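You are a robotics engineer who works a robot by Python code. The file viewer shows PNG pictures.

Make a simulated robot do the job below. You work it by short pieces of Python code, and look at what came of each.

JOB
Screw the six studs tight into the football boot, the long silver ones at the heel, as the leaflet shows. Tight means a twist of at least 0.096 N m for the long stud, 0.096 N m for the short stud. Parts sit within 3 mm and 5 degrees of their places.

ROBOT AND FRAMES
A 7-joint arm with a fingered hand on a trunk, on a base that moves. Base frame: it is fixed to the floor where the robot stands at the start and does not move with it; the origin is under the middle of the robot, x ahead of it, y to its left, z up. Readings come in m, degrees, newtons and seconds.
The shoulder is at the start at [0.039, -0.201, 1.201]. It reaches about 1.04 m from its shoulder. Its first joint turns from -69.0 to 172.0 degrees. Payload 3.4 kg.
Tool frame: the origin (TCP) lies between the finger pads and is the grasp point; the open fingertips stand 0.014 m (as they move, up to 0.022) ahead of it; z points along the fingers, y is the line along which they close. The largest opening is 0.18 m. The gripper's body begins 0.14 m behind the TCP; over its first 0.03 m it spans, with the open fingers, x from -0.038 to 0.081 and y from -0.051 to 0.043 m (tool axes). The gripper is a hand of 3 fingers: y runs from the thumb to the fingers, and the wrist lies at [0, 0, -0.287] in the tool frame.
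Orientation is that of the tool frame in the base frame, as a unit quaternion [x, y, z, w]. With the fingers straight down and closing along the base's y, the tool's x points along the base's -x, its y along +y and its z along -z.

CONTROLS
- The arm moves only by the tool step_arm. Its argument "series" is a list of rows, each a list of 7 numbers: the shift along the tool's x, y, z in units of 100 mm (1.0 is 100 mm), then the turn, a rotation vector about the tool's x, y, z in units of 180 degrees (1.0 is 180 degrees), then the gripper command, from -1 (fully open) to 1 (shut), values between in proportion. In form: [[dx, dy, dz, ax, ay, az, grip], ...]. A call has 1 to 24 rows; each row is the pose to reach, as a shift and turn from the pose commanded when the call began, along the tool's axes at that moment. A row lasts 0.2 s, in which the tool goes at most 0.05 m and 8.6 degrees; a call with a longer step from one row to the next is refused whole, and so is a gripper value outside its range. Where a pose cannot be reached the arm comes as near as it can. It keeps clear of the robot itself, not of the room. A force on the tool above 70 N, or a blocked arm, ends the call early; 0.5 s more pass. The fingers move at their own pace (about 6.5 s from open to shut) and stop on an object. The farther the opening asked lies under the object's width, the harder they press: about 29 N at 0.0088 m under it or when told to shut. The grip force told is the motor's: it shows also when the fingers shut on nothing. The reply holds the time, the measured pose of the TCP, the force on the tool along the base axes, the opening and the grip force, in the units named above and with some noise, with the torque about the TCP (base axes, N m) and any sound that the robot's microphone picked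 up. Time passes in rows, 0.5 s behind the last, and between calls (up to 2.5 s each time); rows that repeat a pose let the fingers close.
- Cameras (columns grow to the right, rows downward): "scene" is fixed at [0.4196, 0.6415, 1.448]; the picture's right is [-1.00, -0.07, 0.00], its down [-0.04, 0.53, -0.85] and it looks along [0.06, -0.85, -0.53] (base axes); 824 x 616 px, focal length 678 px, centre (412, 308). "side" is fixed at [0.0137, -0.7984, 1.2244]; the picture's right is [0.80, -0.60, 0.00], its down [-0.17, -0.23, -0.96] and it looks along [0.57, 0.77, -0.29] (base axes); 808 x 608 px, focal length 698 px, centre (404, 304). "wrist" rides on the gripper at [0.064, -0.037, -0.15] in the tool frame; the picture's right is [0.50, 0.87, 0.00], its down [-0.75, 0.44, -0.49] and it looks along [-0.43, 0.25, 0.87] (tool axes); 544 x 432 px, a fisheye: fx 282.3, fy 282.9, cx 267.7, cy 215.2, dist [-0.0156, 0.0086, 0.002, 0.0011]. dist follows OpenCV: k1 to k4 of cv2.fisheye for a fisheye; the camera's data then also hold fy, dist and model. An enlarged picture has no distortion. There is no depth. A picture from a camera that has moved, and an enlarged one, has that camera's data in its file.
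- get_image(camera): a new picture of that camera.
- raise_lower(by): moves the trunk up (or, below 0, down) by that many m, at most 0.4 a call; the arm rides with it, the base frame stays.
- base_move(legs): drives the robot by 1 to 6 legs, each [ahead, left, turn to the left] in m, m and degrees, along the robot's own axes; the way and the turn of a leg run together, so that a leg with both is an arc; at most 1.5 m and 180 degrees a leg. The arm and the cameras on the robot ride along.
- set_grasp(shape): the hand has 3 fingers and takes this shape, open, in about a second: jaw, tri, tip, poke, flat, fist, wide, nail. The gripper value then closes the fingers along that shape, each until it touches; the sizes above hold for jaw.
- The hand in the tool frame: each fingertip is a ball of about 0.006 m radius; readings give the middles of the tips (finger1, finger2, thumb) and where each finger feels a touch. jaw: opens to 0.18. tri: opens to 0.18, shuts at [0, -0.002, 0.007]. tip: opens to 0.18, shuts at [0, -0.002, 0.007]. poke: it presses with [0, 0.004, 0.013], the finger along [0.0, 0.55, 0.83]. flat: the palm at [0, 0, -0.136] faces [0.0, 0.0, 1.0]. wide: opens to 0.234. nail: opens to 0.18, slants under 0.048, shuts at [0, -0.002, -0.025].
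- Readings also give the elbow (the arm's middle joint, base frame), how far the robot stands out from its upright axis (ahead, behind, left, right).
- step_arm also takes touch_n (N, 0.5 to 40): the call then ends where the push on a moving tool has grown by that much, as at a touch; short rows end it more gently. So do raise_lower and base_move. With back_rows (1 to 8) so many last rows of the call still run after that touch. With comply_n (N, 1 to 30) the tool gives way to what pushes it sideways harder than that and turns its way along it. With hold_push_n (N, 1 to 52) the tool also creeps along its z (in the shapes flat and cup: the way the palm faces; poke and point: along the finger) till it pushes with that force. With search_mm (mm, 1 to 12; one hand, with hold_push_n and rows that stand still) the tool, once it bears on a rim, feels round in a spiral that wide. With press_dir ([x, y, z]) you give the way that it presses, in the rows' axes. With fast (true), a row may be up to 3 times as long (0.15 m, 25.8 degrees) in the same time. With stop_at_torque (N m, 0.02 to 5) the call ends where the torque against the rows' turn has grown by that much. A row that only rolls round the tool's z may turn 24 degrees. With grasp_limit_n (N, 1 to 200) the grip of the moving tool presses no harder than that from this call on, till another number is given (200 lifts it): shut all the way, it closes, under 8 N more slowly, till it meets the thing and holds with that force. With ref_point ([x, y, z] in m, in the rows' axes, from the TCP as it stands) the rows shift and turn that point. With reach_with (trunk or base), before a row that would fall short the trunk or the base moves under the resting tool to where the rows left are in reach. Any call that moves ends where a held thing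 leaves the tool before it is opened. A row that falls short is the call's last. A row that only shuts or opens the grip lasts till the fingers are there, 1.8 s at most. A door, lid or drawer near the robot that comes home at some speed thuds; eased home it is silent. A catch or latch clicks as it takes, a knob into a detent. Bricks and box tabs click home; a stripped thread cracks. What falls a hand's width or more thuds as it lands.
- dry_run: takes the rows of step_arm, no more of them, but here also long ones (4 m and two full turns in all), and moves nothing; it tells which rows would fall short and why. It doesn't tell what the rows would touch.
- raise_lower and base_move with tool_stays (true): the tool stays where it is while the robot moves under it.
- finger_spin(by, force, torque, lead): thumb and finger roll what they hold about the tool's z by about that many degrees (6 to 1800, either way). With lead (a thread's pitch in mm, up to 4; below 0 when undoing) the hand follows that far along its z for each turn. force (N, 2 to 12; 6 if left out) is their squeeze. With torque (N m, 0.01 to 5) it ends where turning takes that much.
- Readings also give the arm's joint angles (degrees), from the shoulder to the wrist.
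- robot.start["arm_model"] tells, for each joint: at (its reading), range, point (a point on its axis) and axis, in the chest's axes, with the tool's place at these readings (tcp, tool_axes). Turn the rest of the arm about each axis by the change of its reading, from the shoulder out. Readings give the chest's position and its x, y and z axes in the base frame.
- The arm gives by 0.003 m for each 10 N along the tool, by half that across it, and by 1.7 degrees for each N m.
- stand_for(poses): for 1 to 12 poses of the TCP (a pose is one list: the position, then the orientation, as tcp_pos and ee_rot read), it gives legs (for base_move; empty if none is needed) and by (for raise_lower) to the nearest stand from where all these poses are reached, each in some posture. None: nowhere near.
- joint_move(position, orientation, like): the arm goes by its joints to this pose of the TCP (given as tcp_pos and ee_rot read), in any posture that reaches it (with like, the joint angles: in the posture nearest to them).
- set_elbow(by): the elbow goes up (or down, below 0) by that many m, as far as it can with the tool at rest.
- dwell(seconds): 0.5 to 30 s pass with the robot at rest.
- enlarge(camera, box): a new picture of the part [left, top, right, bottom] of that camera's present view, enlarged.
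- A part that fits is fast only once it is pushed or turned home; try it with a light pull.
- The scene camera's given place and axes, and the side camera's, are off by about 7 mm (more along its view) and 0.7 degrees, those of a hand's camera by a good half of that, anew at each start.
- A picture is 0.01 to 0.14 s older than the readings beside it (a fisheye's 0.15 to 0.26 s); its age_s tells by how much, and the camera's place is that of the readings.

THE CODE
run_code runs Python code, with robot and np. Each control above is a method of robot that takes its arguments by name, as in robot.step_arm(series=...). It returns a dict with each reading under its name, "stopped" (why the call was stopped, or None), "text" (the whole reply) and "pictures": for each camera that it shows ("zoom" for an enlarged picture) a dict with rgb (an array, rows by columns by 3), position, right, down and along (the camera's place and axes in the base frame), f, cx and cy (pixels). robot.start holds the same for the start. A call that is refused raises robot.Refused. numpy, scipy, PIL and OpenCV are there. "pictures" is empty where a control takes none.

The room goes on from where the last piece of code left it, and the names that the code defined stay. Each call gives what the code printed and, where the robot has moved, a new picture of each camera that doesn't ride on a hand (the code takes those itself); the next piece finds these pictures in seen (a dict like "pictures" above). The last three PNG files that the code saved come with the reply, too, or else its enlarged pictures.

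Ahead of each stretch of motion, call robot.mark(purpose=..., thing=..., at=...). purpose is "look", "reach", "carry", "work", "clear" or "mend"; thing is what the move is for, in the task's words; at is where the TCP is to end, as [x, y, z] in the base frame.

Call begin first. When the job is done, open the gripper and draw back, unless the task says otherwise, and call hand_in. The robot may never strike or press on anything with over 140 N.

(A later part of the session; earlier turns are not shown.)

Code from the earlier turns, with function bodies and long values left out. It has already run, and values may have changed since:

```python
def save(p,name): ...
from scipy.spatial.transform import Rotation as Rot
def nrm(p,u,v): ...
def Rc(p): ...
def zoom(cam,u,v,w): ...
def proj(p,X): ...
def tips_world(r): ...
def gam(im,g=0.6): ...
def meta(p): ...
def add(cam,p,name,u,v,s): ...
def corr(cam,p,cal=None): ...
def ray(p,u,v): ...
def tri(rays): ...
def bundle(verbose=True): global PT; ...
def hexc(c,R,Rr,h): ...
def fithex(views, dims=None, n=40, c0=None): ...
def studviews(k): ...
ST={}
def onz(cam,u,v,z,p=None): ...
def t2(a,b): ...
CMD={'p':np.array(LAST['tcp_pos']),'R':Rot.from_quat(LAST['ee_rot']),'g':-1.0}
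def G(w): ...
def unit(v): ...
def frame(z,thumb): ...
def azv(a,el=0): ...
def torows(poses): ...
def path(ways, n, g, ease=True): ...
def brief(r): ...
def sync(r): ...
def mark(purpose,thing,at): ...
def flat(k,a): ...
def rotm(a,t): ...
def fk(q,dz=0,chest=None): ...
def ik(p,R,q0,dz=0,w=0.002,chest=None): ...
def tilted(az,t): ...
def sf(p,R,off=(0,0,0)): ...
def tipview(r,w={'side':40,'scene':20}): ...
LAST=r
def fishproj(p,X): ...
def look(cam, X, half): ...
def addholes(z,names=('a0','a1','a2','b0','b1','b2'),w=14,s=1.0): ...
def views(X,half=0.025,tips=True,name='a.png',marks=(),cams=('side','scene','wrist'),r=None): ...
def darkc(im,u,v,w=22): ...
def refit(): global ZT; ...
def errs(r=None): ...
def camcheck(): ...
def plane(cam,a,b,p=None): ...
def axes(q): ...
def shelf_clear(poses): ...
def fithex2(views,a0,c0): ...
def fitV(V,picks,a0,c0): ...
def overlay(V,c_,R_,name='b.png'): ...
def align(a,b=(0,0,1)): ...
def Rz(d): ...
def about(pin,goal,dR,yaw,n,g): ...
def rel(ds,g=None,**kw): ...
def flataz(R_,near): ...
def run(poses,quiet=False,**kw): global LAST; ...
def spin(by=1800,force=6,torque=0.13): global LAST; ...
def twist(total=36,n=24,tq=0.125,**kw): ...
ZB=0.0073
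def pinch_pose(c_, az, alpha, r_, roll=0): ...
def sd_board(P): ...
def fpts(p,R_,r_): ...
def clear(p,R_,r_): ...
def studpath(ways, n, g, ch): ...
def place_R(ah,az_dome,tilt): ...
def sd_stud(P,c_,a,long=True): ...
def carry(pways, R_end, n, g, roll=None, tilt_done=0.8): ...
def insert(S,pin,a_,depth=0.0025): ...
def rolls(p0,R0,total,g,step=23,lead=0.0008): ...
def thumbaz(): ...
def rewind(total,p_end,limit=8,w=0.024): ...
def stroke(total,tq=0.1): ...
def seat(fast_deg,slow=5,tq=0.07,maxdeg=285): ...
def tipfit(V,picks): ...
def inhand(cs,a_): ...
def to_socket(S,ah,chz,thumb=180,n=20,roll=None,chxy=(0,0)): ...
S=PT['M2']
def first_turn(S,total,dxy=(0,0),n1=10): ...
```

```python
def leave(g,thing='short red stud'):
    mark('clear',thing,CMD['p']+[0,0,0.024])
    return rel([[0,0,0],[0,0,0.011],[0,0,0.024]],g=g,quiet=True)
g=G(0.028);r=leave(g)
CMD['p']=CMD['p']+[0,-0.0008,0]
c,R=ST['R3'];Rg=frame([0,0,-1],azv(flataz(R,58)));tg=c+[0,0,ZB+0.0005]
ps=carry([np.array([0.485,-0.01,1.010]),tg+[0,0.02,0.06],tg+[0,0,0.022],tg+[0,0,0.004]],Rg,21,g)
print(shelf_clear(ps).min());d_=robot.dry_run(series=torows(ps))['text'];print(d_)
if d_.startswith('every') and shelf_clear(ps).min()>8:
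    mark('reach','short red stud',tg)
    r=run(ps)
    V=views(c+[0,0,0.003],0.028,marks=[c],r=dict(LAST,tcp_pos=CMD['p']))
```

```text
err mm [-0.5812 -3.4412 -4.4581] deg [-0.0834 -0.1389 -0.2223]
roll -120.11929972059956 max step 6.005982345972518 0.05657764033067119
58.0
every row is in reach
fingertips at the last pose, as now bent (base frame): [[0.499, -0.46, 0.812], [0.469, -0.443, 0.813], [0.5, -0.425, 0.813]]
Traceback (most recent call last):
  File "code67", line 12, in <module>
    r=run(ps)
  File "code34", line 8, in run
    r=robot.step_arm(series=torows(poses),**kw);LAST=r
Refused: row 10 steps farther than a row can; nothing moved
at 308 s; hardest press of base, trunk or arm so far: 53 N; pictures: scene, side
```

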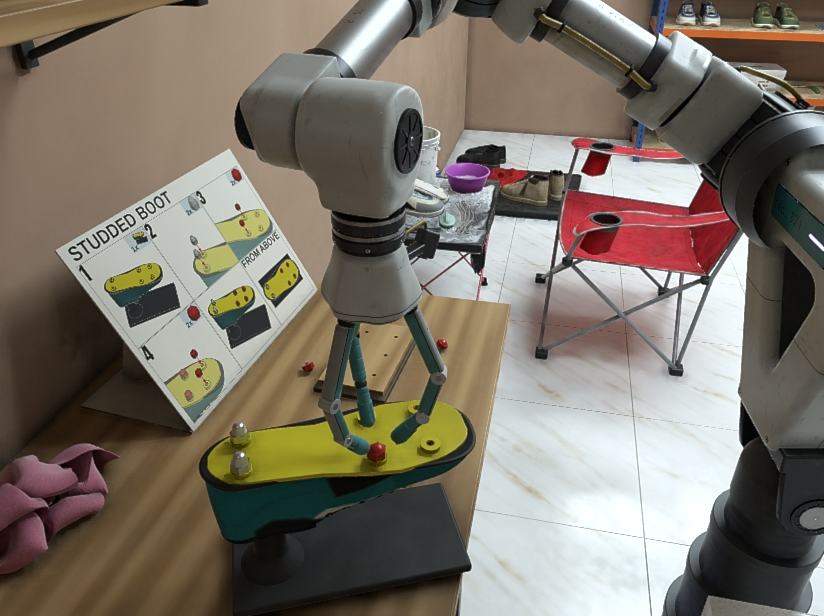

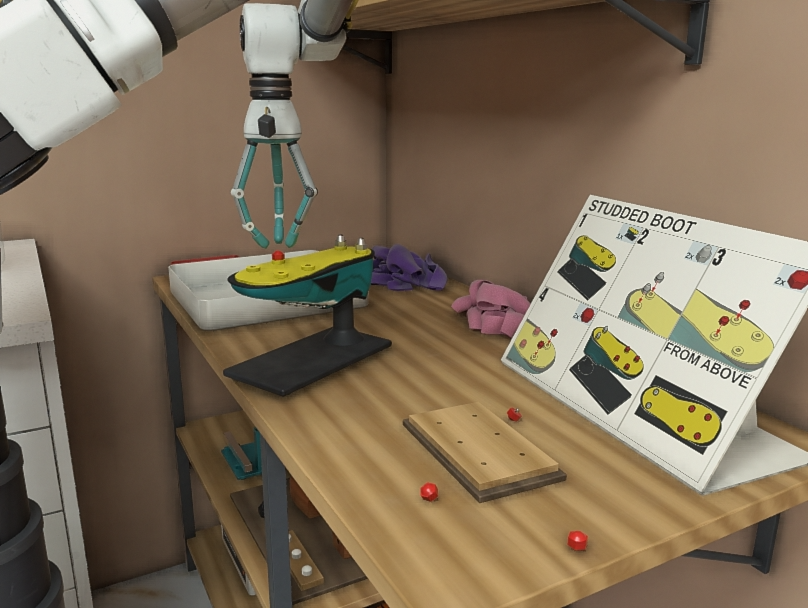

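```python
CMD['p']=CMD['p']+[-0.0003,-0.0005,-0.0026]
ps=carry([np.array([0.485,-0.01,1.008]),tg+[0,0.02,0.06],tg+[0,0,0.022],tg+[0,0,0.005]],Rg,24,g)
mark('reach','short red stud',tg)
r=run(ps)
V=views(c+[0,0,0.003],0.028,marks=[c],r=dict(LAST,tcp_pos=CMD['p']))
```

```text
roll -120.11929972059956 max step 5.222593546518965 0.04926830259513856
clock: 313.4
tcp_pos: [0.4893, -0.4412, 0.8237]
ee_rot: [0.962, -0.275, 0.002, 0.001]
ft_force: [-0.3, 0.0, -0.1]
moment: [-0.03, -0.01, 0.02]
grip_width: 0.028
grasp_force: 0.1
shape: tip
fingertips: [[0.0177, 0.0099, 0.0068], [-0.0173, 0.011, 0.0065], [-0.0004, -0.0193, 0.0075]]
joint angles: [113.1, 81.9, -124.8, 90.6, -88.0, 74.1, -50.5]
joints allow a turn about the tool's z of: [220.0, -120.0]
hardest press of base, trunk or arm so far: 53 N
stops so far: 2
stopped: None
err mm [-1.6975 -1.1454  0.7523] deg [-0.1726 -0.1892 -0.265 ]
at 313 s; hardest press of base, trunk or arm so far: 53 N; pictures: scene, side, a.png
```

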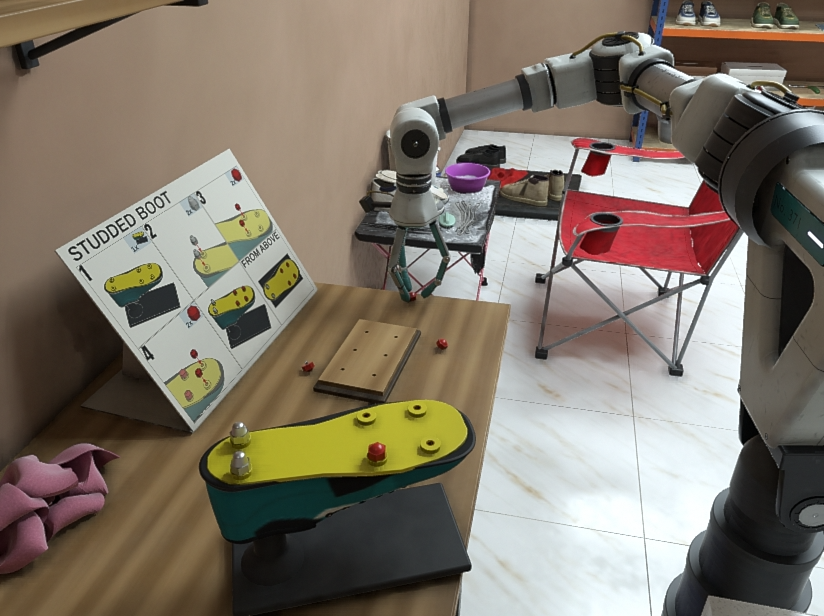

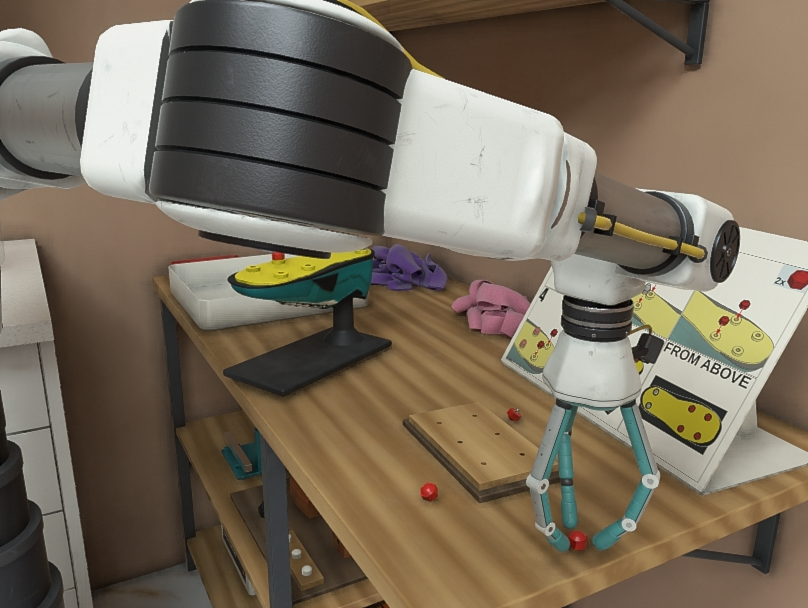

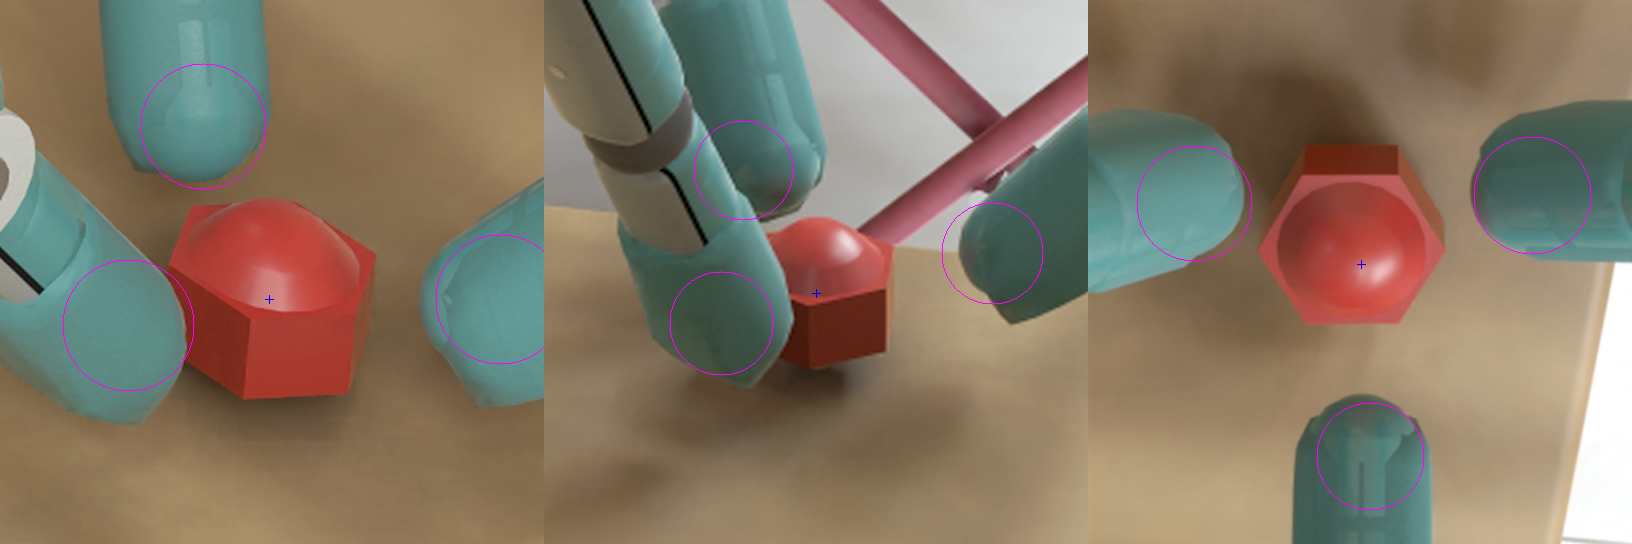

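```python
o=tipfit(V,{'side':[(196,120),(121,325),(486,303)],'scene':[(767,164),(741,318),(1009,249)]})
CMD['p']=CMD['p']+o
r=run([(tg+[0,0,0.002],Rg,G(0.023)),(tg,Rg,G(0.023)),(tg,Rg,G(0.023)),(tg,Rg,1.0),(tg,Rg,1.0)],grasp_limit_n=6)
V=views(c+[0,0,0.002],0.026,marks=[c],tips=False)
```

```text
offset mm [-2.2872 -0.7151  1.3423] r 19.787193939526535 rms 2.943912374378099
clock: 315.1
tcp_pos: [0.4912, -0.4405, 0.8172]
ee_rot: [0.961, -0.275, 0.002, 0.001]
ft_force: [0.3, -0.1, 1.0]
mean force: [-0.01, -0.43, 0.33]
moment: [0.0, 0.0, -0.03]
grip_width: 0.0199
grasp_force: 6.3
shape: tip
fingertips: [[0.0126, 0.007, 0.007], [-0.012, 0.0067, 0.006], [0.0008, -0.0146, 0.0055]]
touch: [[0.0075, 0.004, 0.0066], [-0.0076, 0.0042, 0.006], [0.0008, -0.0106, 0.0066]]
joint angles: [112.2, 81.4, -125.0, 90.2, -87.8, 73.1, -50.4]
joints allow a turn about the tool's z of: [220.0, -120.0]
hardest press of base, trunk or arm so far: 53 N
stops so far: 2
stopped: None
err mm [ 0.2025 -0.4454 -0.7477] deg [-0.1728 -0.1893 -0.2965]
at 315 s; hardest press of base, trunk or arm so far: 53 N; pictures: scene, side, a.png
```

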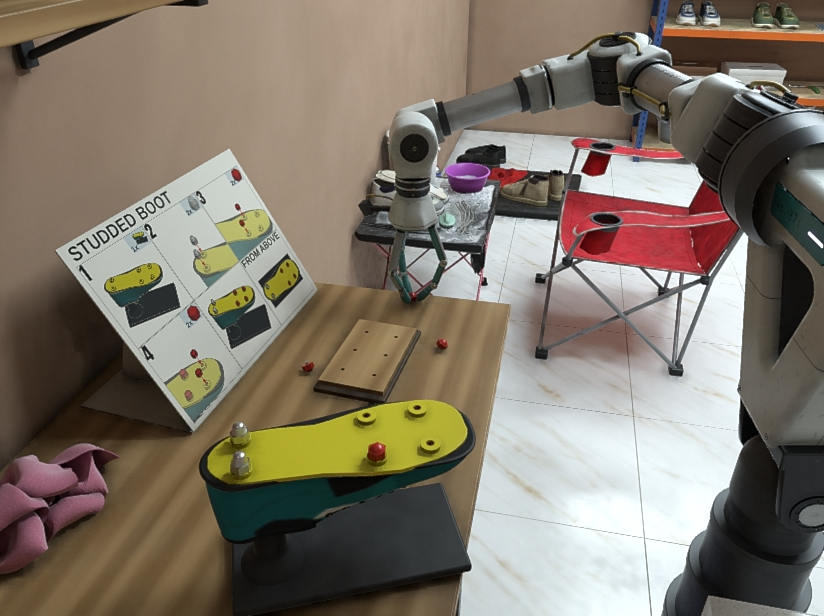

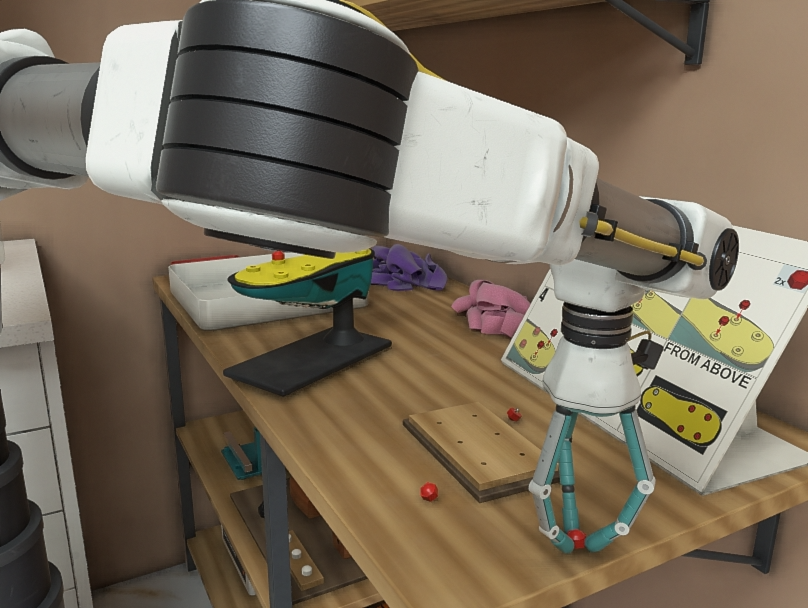

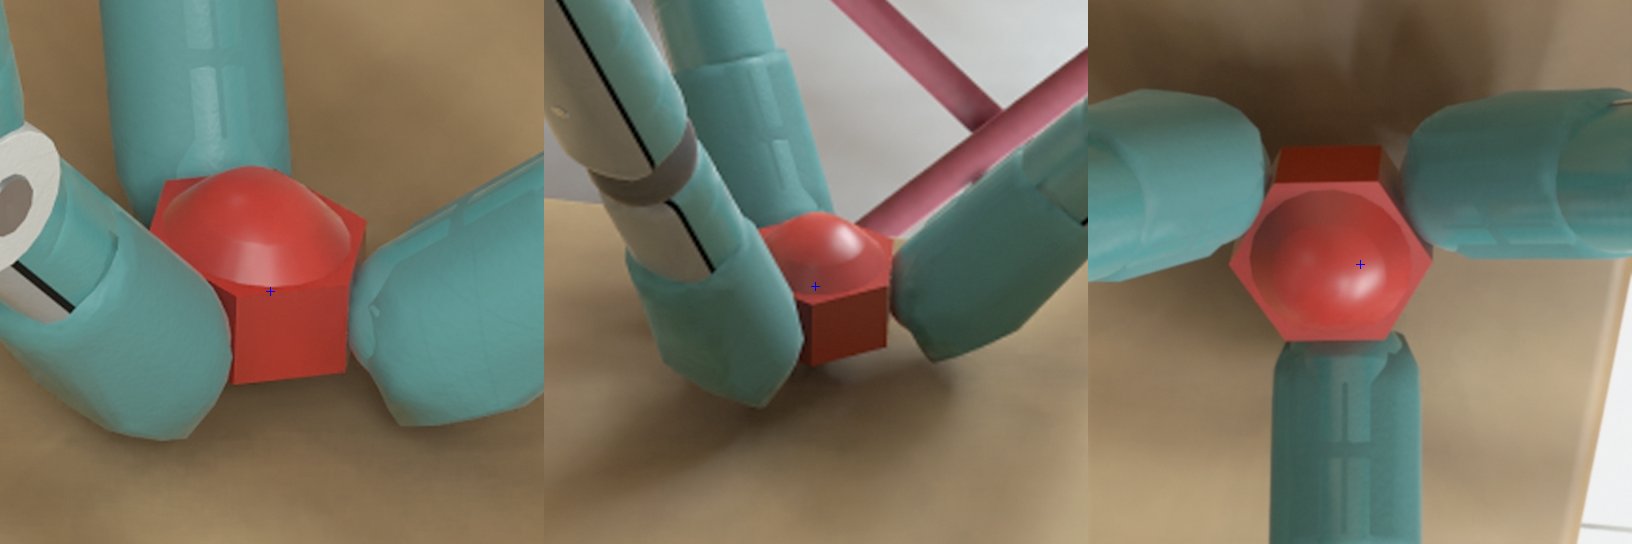

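```python
cs,Rs,a_=fitV(V,{'side':([(164,181),(368,221),(351,283),(234,294)],[(233,385),(346,372)]),'scene':([(812,306),(887,286),(893,240)],[(811,366),(886,346)])},[0,0,1],c)
ch,ah=inhand(cs,a_);print(ch,ah)
CMD['p']=CMD['p']+[0.0015,0.0012,0.0003]
S=PT['M1']
r=to_socket(S,ah,ch[2],thumb=180,roll=-122,n=24)
V=views(S+[0,0,0.011],0.024,marks=[S],tips=False)
```

```text
centre [ 0.4908 -0.4385  0.8108] axis [-0.0101  0.059   0.9982] tilt 3.4 az 99.7 rms 1.38
in tool [-1.4444 -1.5323  6.3961] [-0.0354 -0.0439 -0.9984]
[-0.001  -0.0013  0.0072] [-0.0396 -0.0449 -0.9982]
roll -121.6414944131306 max step 5.295530178817686 0.04876346411992431
55.0
every row is in reach
fingertips at the last pose, as now bent (base frame): [[0.511, 0.103, 0.985], [0.511, 0.079, 0.987], [0.489, 0.091, 0.988]]
clock: 320.5
tcp_pos: [0.5044, 0.092, 0.9942]
ee_rot: [0.708, 0.705, -0.029, -0.001]
ft_force: [0.5, 0.5, 0.1]
moment: [0.0, 0.0, 0.02]
grip_width: 0.0198
grasp_force: 5.8
shape: tip
fingertips: [[0.0117, 0.0062, 0.0074], [-0.0121, 0.0057, 0.0064], [0.0008, -0.0146, 0.0055]]
touch: [[0.0085, 0.0042, 0.0078], [-0.0083, 0.003, 0.0061], [0.0004, -0.0115, 0.0061]]
joint angles: [111.4, 20.3, -101.1, 93.1, -72.5, 87.6, -109.5]
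joints allow a turn about the tool's z of: [300.0, -60.0]
hardest press of base, trunk or arm so far: 53 N
stops so far: 2
stopped: None
err mm [ 0.2728 -0.9486 -1.8173] deg [-0.0071 -0.1466 -0.2402]
at 320 s; hardest press of base, trunk or arm so far: 53 N; pictures: scene, side, a.png
```

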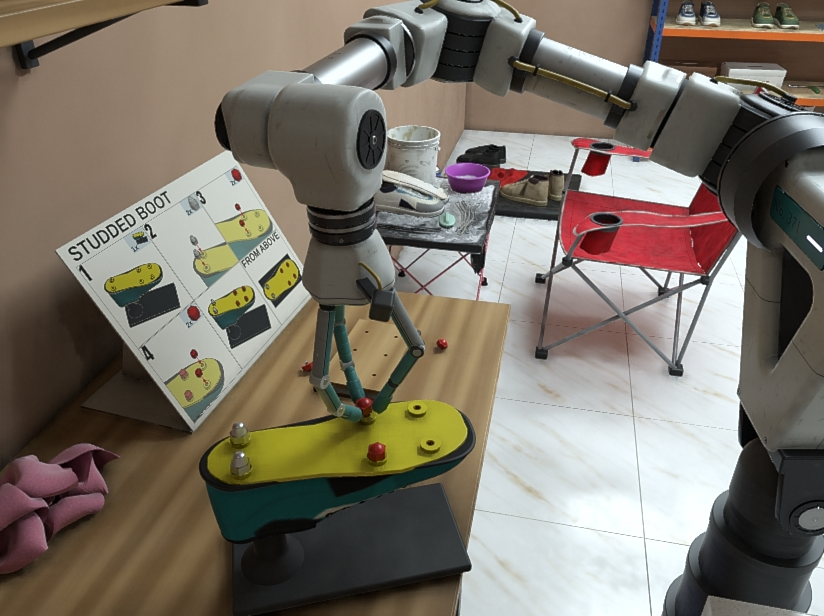

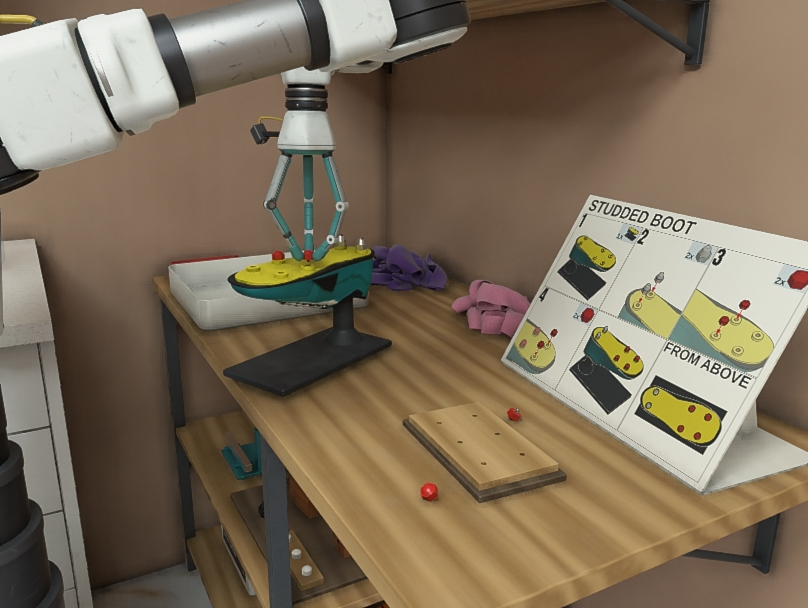

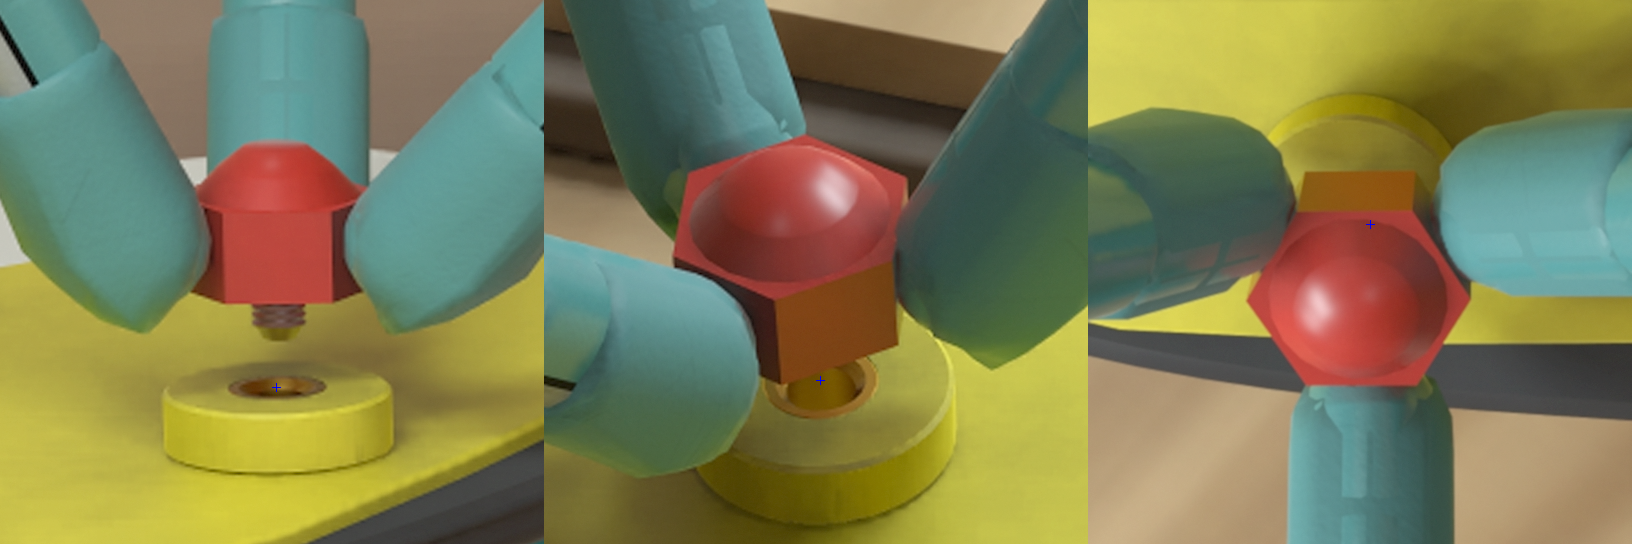

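```python
cs,Rs,a_=fitV(V,{'side':([(223,211),(331,211)],[(224,303),(332,303)]),'scene':([(688,174),(805,134),(909,180),(893,261),(775,299),(673,255)],[(780,383),(897,345)])},[0,0,1],S+[0,0,0.014])
pin=cs-a_*0.00925;print('pin - socket',(pin-S)*1000);print(inhand(cs,a_))
if np.linalg.norm((pin-S)[:2])<0.0025 and a_[2]>0.999:
    mark('work','short red stud',CMD['p']+S-pin-[0,0,0.0025])
    r=insert(S,pin,a_)
    V=views(S+[0,0,0.009],0.024,marks=[S],tips=False)
    print((CMD['p']-S)*1000)
```

```text
centre [0.5053 0.0944 0.9882] axis [0.0164 0.0137 0.9998] tilt 1.2 az 40.0 rms 1.36
in tool [2.5895 1.1364 5.8358] [-0.0259 -0.0261 -0.9993]
pin - socket [1.3388 1.5586 4.3465]
(array([0.0017, 0.0015, 0.0077]), array([-0.0259, -0.0286, -0.9993]))
clock: 322.4
tcp_pos: [0.5027, 0.0904, 0.9867]
ee_rot: [0.708, 0.706, -0.019, 0.001]
ft_force: [1.8, -0.1, 1.3]
mean force: [2.57, 0.15, 1.28]
moment: [-0.01, -0.03, 0.03]
grip_width: 0.0189
grasp_force: 6.1
shape: tip
fingertips: [[0.0112, 0.0062, 0.0071], [-0.0121, 0.0057, 0.0064], [0.0004, -0.0154, 0.0081]]
touch: [[0.0083, 0.0039, 0.0067], [-0.0079, 0.0046, 0.0056], [0.0002, -0.0107, 0.0074]]
joint angles: [111.1, 21.3, -101.2, 95.0, -73.8, 86.2, -108.6]
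joints allow a turn about the tool's z of: [300.0, -60.0]
hardest press of base, trunk or arm so far: 53 N
stops so far: 2
stopped: None
err mm [ 0.19   -0.7564 -2.4327] deg [-0.1408 -0.1806 -0.1569]
[-1.2961 -1.5092 14.504 ]
at 322 s; hardest press of base, trunk or arm so far: 53 N; pictures: scene, side, a.png
```

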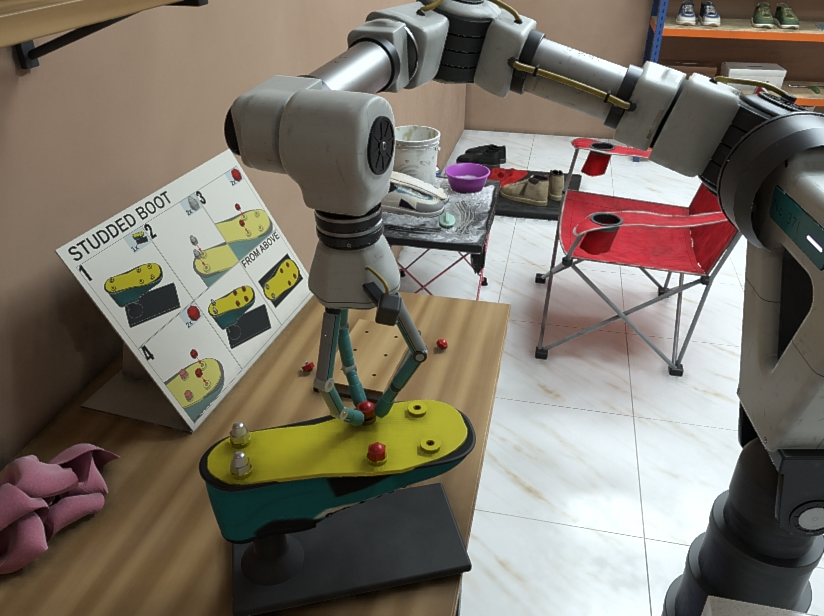

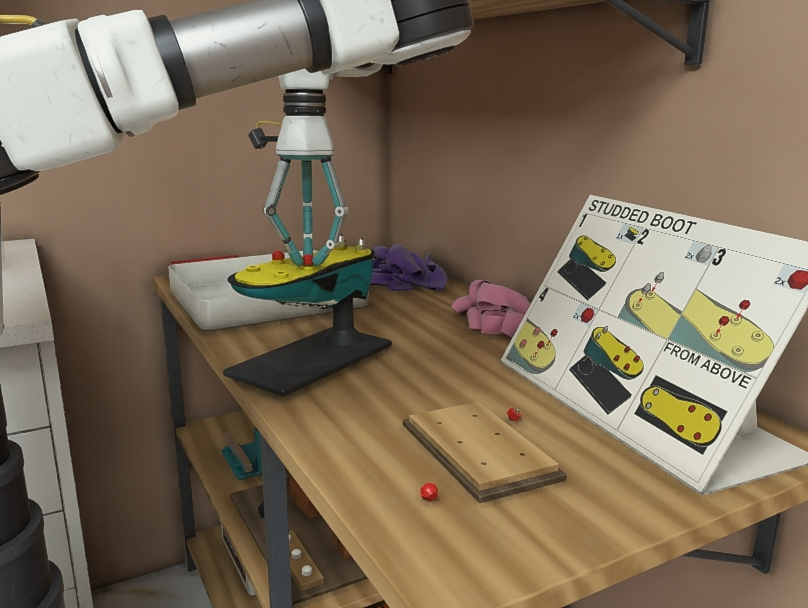

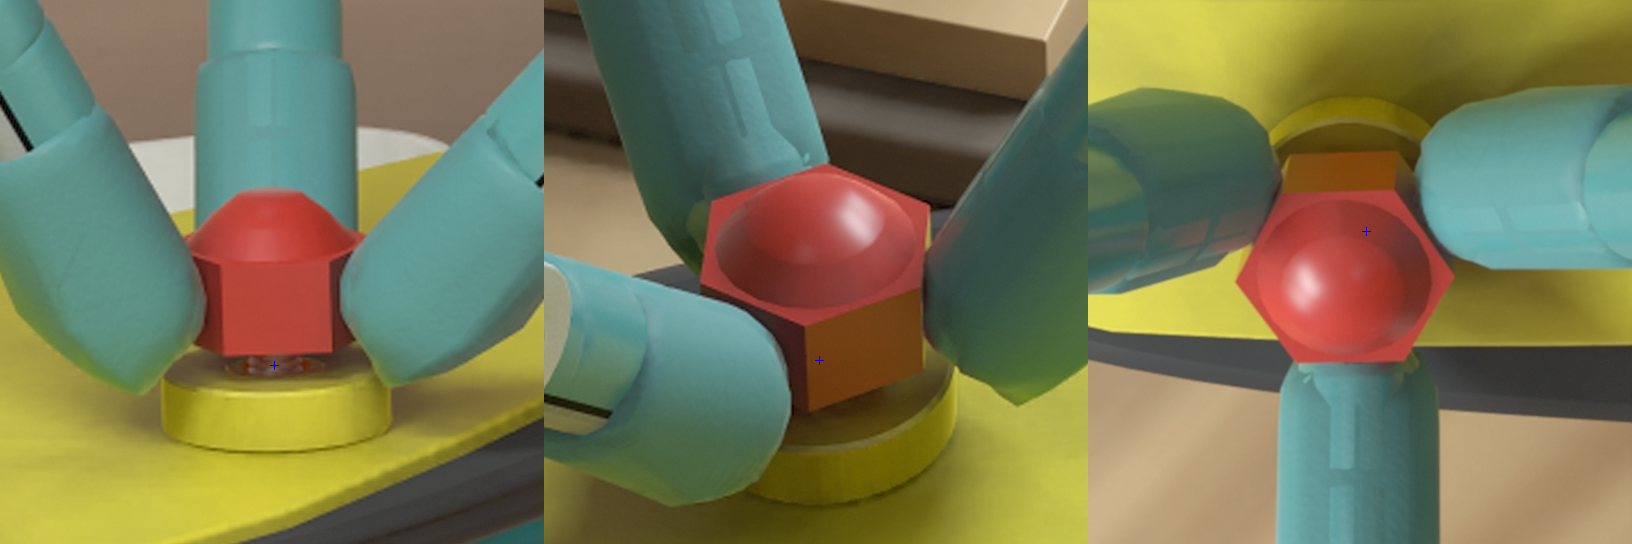

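```python
cs,Rs,a_=fitV(V,{'side':([(222,264),(331,264)],[(223,355),(332,354)]),'scene':([(711,201),(829,164),(930,207),(922,287),(804,324),(700,281)],[(807,412),(924,371)])},[0,0,1],S+[0,0,0.007])
print((cs-S)*1000,flataz(Rs,180));h0=cs[2]-S[2]
r=first_turn(S,274,dxy=(-0.0006,-0.0014),n1=3)
if not r['stopped']:
    r=rewind(304,np.r_[CMD['p'][:2],S[2]+0.0146])
V=views(S+[0,0,0.008],0.026,marks=[S],r=dict(LAST,tcp_pos=CMD['p']))
```

```text
centre [0.5038 0.0925 0.982 ] axis [ 0.0018 -0.0051  1.    ] tilt 0.3 az -70.6 rms 1.60
in tool [2.1913 1.1798 4.6074] [-0.0334 -0.0236 -0.9992]
[-0.0387 -0.209   7.3752] 182.33040071001625
clock: 326.4
tcp_pos: [0.5029, 0.0912, 0.9865]
ee_rot: [0.039, 0.999, -0.003, 0.0]
ft_force: [-2.9, 0.9, 2.5]
moment: [0.0, 0.02, 0.02]
grip_width: 0.019
grasp_force: 6.1
shape: tip
fingertips: [[0.0112, 0.0062, 0.0071], [-0.0107, 0.0058, 0.0058], [0.0004, -0.0154, 0.0081]]
touch: [[0.0086, 0.0038, 0.0073], [-0.0076, 0.0033, 0.0054], [0.001, -0.0108, 0.0068]]
joint angles: [128.9, 16.8, -124.2, 98.2, -57.4, 66.8, 158.6]
joints allow a turn about the tool's z of: [30.0, -340.0]
hardest press of base, trunk or arm so far: 53 N
stops so far: 2
stopped: None
err mm [-0.3061 -0.0656 -2.0758] deg [-0.3436  0.0121 -0.4492]
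err mm [-0.6061 -0.9656 -2.2287] deg [ 0.0839 -0.3132 -0.136 ]
332.6 grip 6.1 [[0.0076, 0.0036, 0.0066], [-0.008, 0.0035, 0.0067], [-0.0001, -0.012, 0.0065]] [0.8, 0.6, 1.0] [105.7, 23.2, -93.9, 97.0, -79.5, 89.4, -136.4] [0.4289, -0.2599, 1.2752] None
at 333 s; hardest press of base, trunk or arm so far: 53 N; pictures: scene, side, a.png
```

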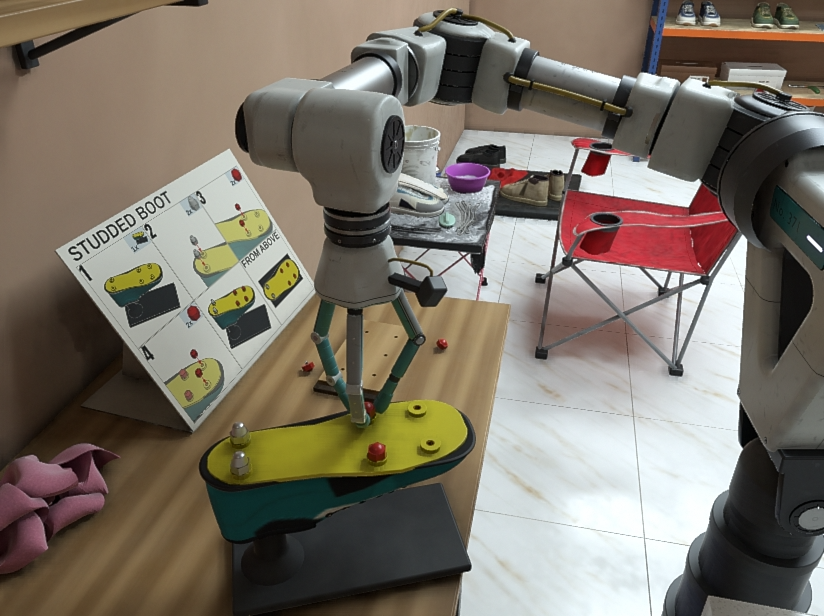

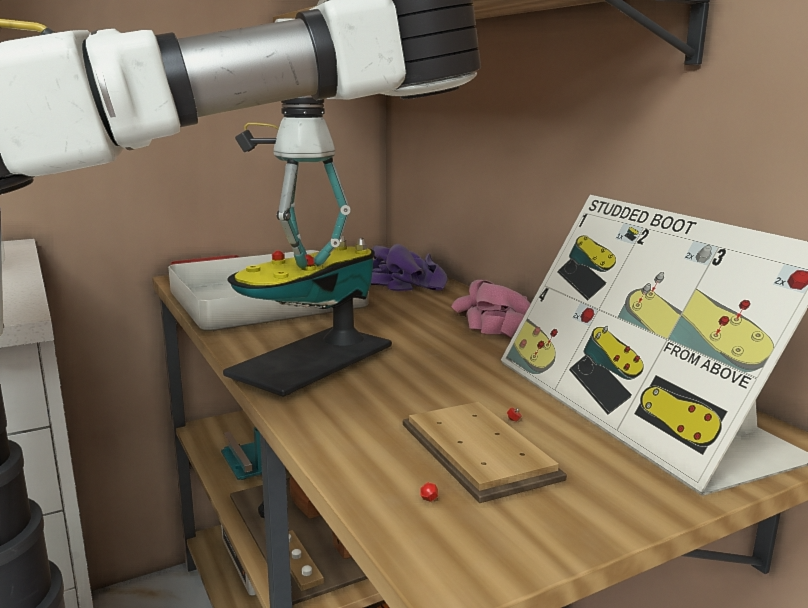

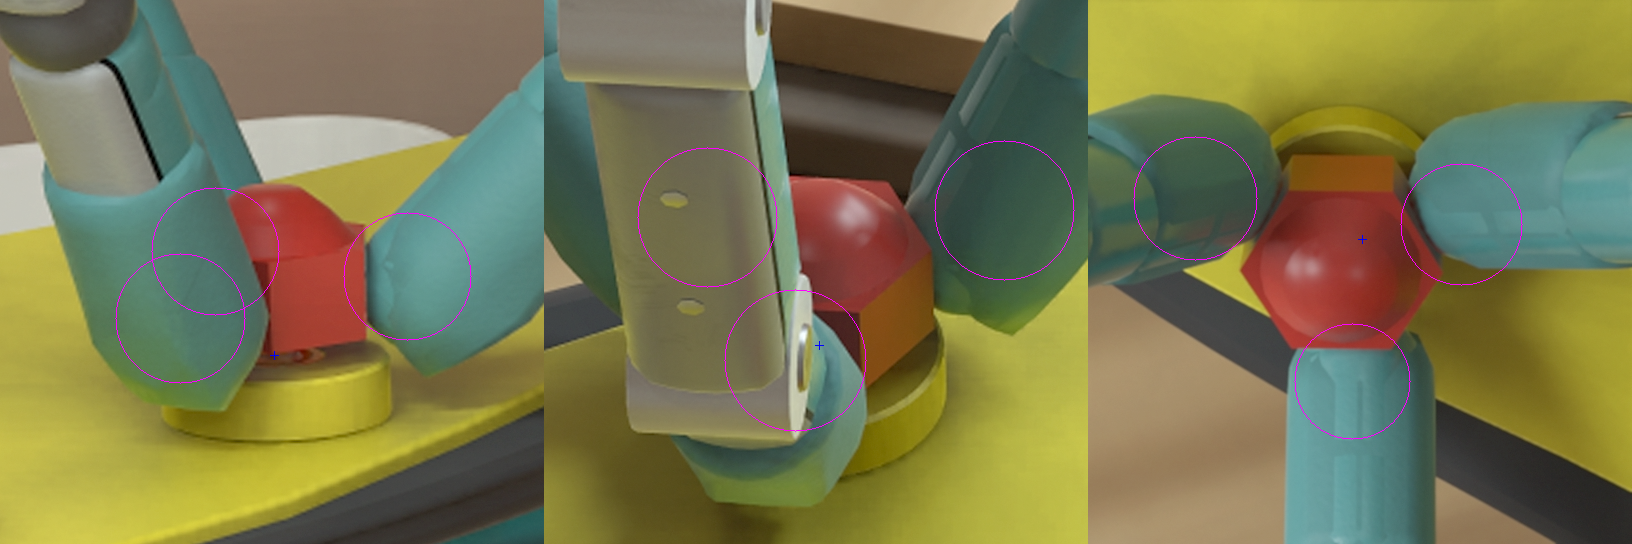

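```python
ok=True
for i in range(3):
    r=stroke(302)
    if r['stopped']: ok=False;break
    r=rewind(304,CMD['p']+([-0.0002,0.0002,0.0005] if i==0 else [0,0,0.0005]),limit=8 if i<2 else 13)
    if r['stopped']: ok=False;break
V=views(S+[0,0,0.008],0.026,marks=[S],tips=False,name='b.png')
if ok:
    r=seat(198,slow=5,tq=0.115)
    V=views(S+[0,0,0.008],0.026,marks=[S],tips=False)
```

```text
err mm [-1.4061 -0.0656 -3.7576] deg [-0.2331 -0.2251 -0.1549]
336.2 stroke 8.0 [-2.6, 2.1, 0.3] [0.06, 0.02, 0.01] [128.5, 17.4, -123.5, 98.6, -58.3, 67.1, 156.8] [0.3912, -0.2258, 1.398] None []
err mm [ 1.2939 -1.6656 -3.6576] deg [-0.0665 -0.356  -0.2318]
341.2 grip 6.0 [[0.0099, 0.0051, 0.0069], [-0.0068, 0.0046, 0.0065], [0.0013, -0.0105, 0.0075]] [1.9, 1.0, 0.0] [105.7, 23.2, -93.8, 97.0, -79.5, 89.7, -138.4] [0.4302, -0.2568, 1.2737] None
err mm [-0.3061 -0.3656 -4.8865] deg [-0.1146  0.      0.0221]
344.9 stroke 8.2 [-1.7, 4.1, -1.2] [0.06, 0.01, 0.0] [127.4, 17.8, -122.1, 98.4, -59.4, 68.3, 155.4] [0.3908, -0.2284, 1.3932] None []
err mm [ 0.1939 -1.0656 -3.3865] deg [-0.1076 -0.2023 -0.4397]
350.1 grip 6.4 [[0.0081, 0.0042, 0.0055], [-0.0083, 0.0042, 0.0059], [-0.0001, -0.0116, 0.0062]] [0.8, 2.4, 0.8] [105.4, 23.1, -93.5, 97.0, -79.8, 89.9, -140.1] [0.4297, -0.2544, 1.2722] None
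err mm [-1.5061 -1.0656 -3.2154] deg [-0.2252 -0.2331 -0.4883]
353.8 stroke 8.3 [-2.7, 3.9, -0.3] [0.01, 0.02, -0.02] [126.3, 18.2, -120.8, 98.3, -60.8, 69.1, 154.6] [0.3927, -0.2288, 1.3845] None []
err mm [ 0.8939 -1.8656 -3.8154] deg [-0.054  -0.3583  0.0208]
359.2 grip 9.2 [[0.0076, 0.0051, 0.0064], [-0.0083, 0.0041, 0.0061], [0.0003, -0.0105, 0.006]] [1.9, 0.8, 0.0] [105.1, 23.3, -93.1, 97.2, -80.1, 90.1, -142.4] [0.4304, -0.2573, 1.2711] None
clock: 364.6
tcp_pos: [0.5023, 0.0895, 0.9851]
ee_rot: [-0.281, 0.96, -0.001, 0.002]
ft_force: [-1.7, 2.8, -0.5]
moment: [0.03, 0.01, 0.0]
grip_width: 0.0207
grasp_force: 13.1
shape: tip
fingertips: [[0.0114, 0.0076, 0.0061], [-0.0105, 0.0062, 0.0059], [0.0, -0.0152, 0.0056]]
touch: [[0.0082, 0.0053, 0.0064], [-0.008, 0.0041, 0.0055], [0.0002, -0.0116, 0.006]]
joint angles: [122.7, 19.7, -116.2, 98.0, -64.4, 72.7, 125.4]
joints allow a turn about the tool's z of: [60.0, -300.0]
hardest press of base, trunk or arm so far: 53 N
stops so far: 2
stopped: None
err mm [-0.7061 -1.9656 -3.6154] deg [-0.0448 -0.2522 -0.3475]
turned 273.0
at 365 s; hardest press of base, trunk or arm so far: 53 N; pictures: scene, side, b.png, a.png
```

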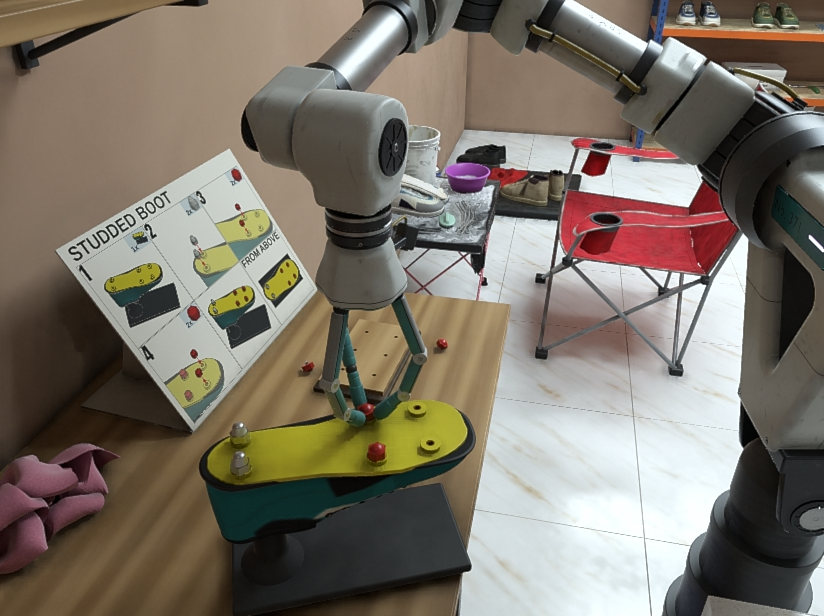

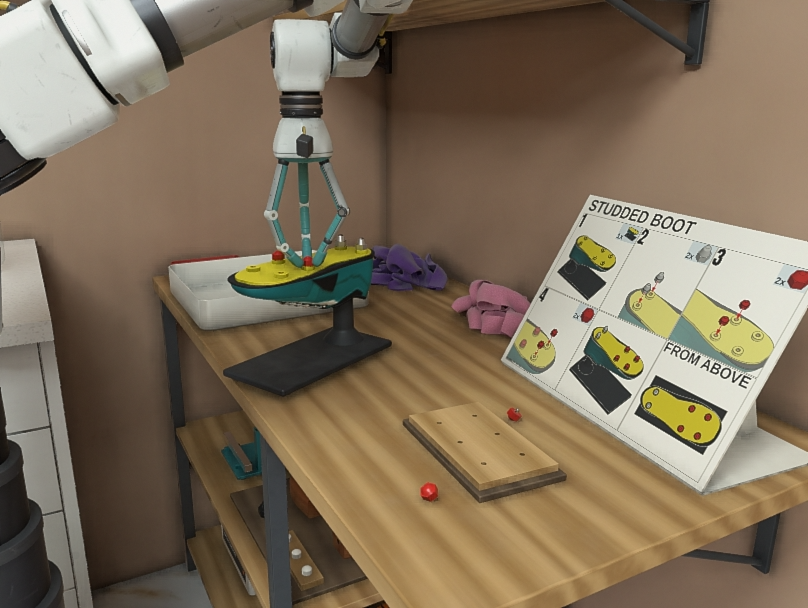

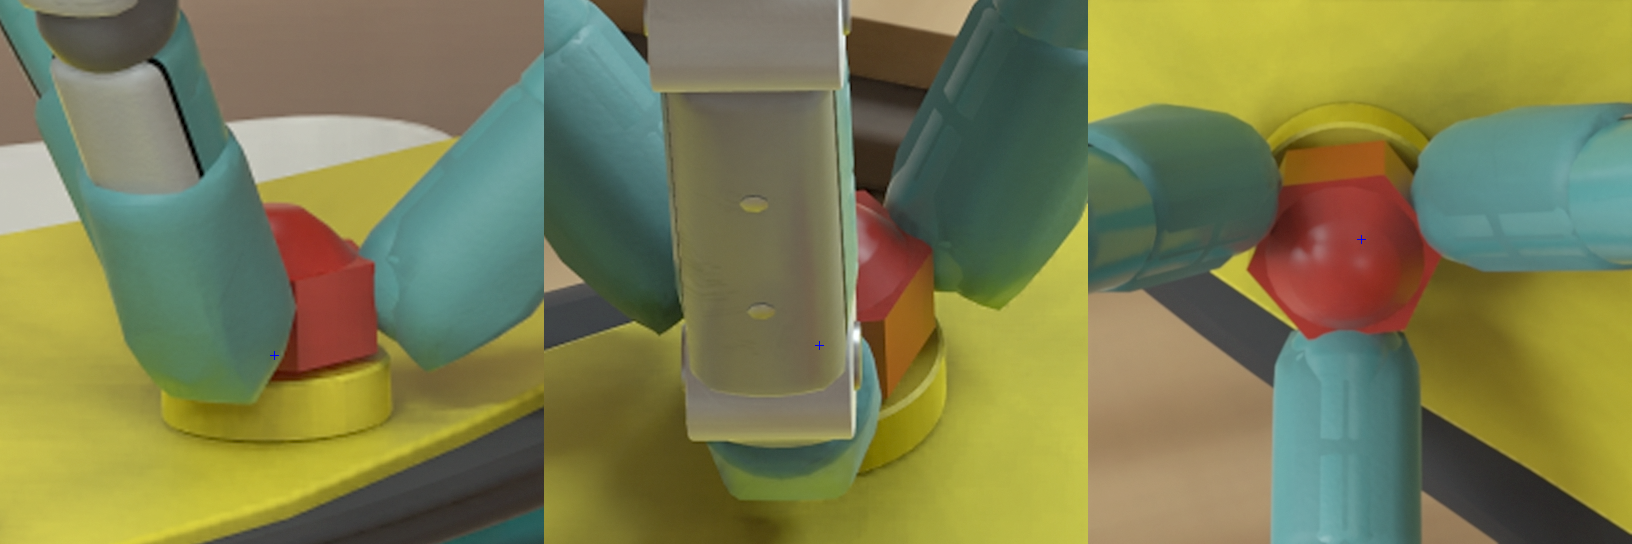

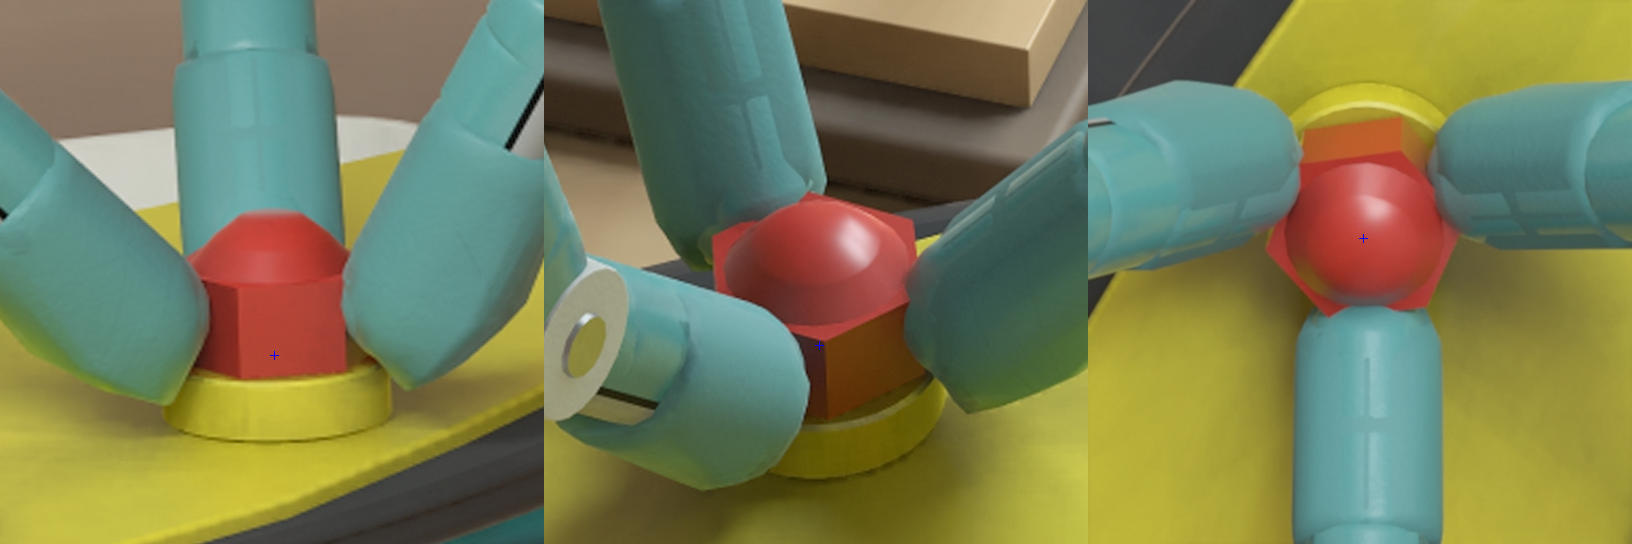

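```python
def twist(total=36,n=24,tq=0.125,shift=(0,0,0),**kw):
    p0,R0=CMD['p']+shift,CMD['R'];Rm0=Rot.from_quat(LAST['ee_rot'])
    r=run([(p0,R0*Rz(total*(i+1)/n),1.0) for i in range(n)],stop_at_torque=tq,**kw)
    a=np.degrees((Rm0.inv()*Rot.from_quat(r['ee_rot'])).as_rotvec());print('turned',a)
    if r['stopped']: CMD['p']=p0
    return r
r=twist(total=51,n=18,tq=0.125,shift=(-0.0003,0.0005,-0.0004))
V=views(S+[0,0,0.008],0.026,marks=[S],tips=False)
```

```text
clock: 368.9
tcp_pos: [0.5025, 0.0915, 0.9851]
ee_rot: [0.157, 0.988, 0.0, -0.001]
ft_force: [0.7, 1.1, -1.4]
moment: [0.05, 0.01, 0.04]
grip_width: 0.0209
grasp_force: 12.6
shape: tip
fingertips: [[0.0125, 0.0061, 0.0062], [-0.0099, 0.0066, 0.0052], [0.0, -0.0152, 0.0056]]
touch: [[0.0094, 0.0039, 0.0053], [-0.0073, 0.0038, 0.0061], [0.0002, -0.0113, 0.0059]]
joint angles: [127.9, 17.5, -123.3, 98.4, -58.5, 67.2, 172.7]
joints allow a turn about the tool's z of: [10.0, -350.0]
hardest press of base, trunk or arm so far: 53 N
stops so far: 2
stopped: None
err mm [-0.2061 -0.4656 -3.2154] deg [ 0.0179  0.1131 -0.0363]
turned [-0.113   0.366  50.6886]
at 369 s; hardest press of base, trunk or arm so far: 53 N; pictures: scene, side, a.png
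```

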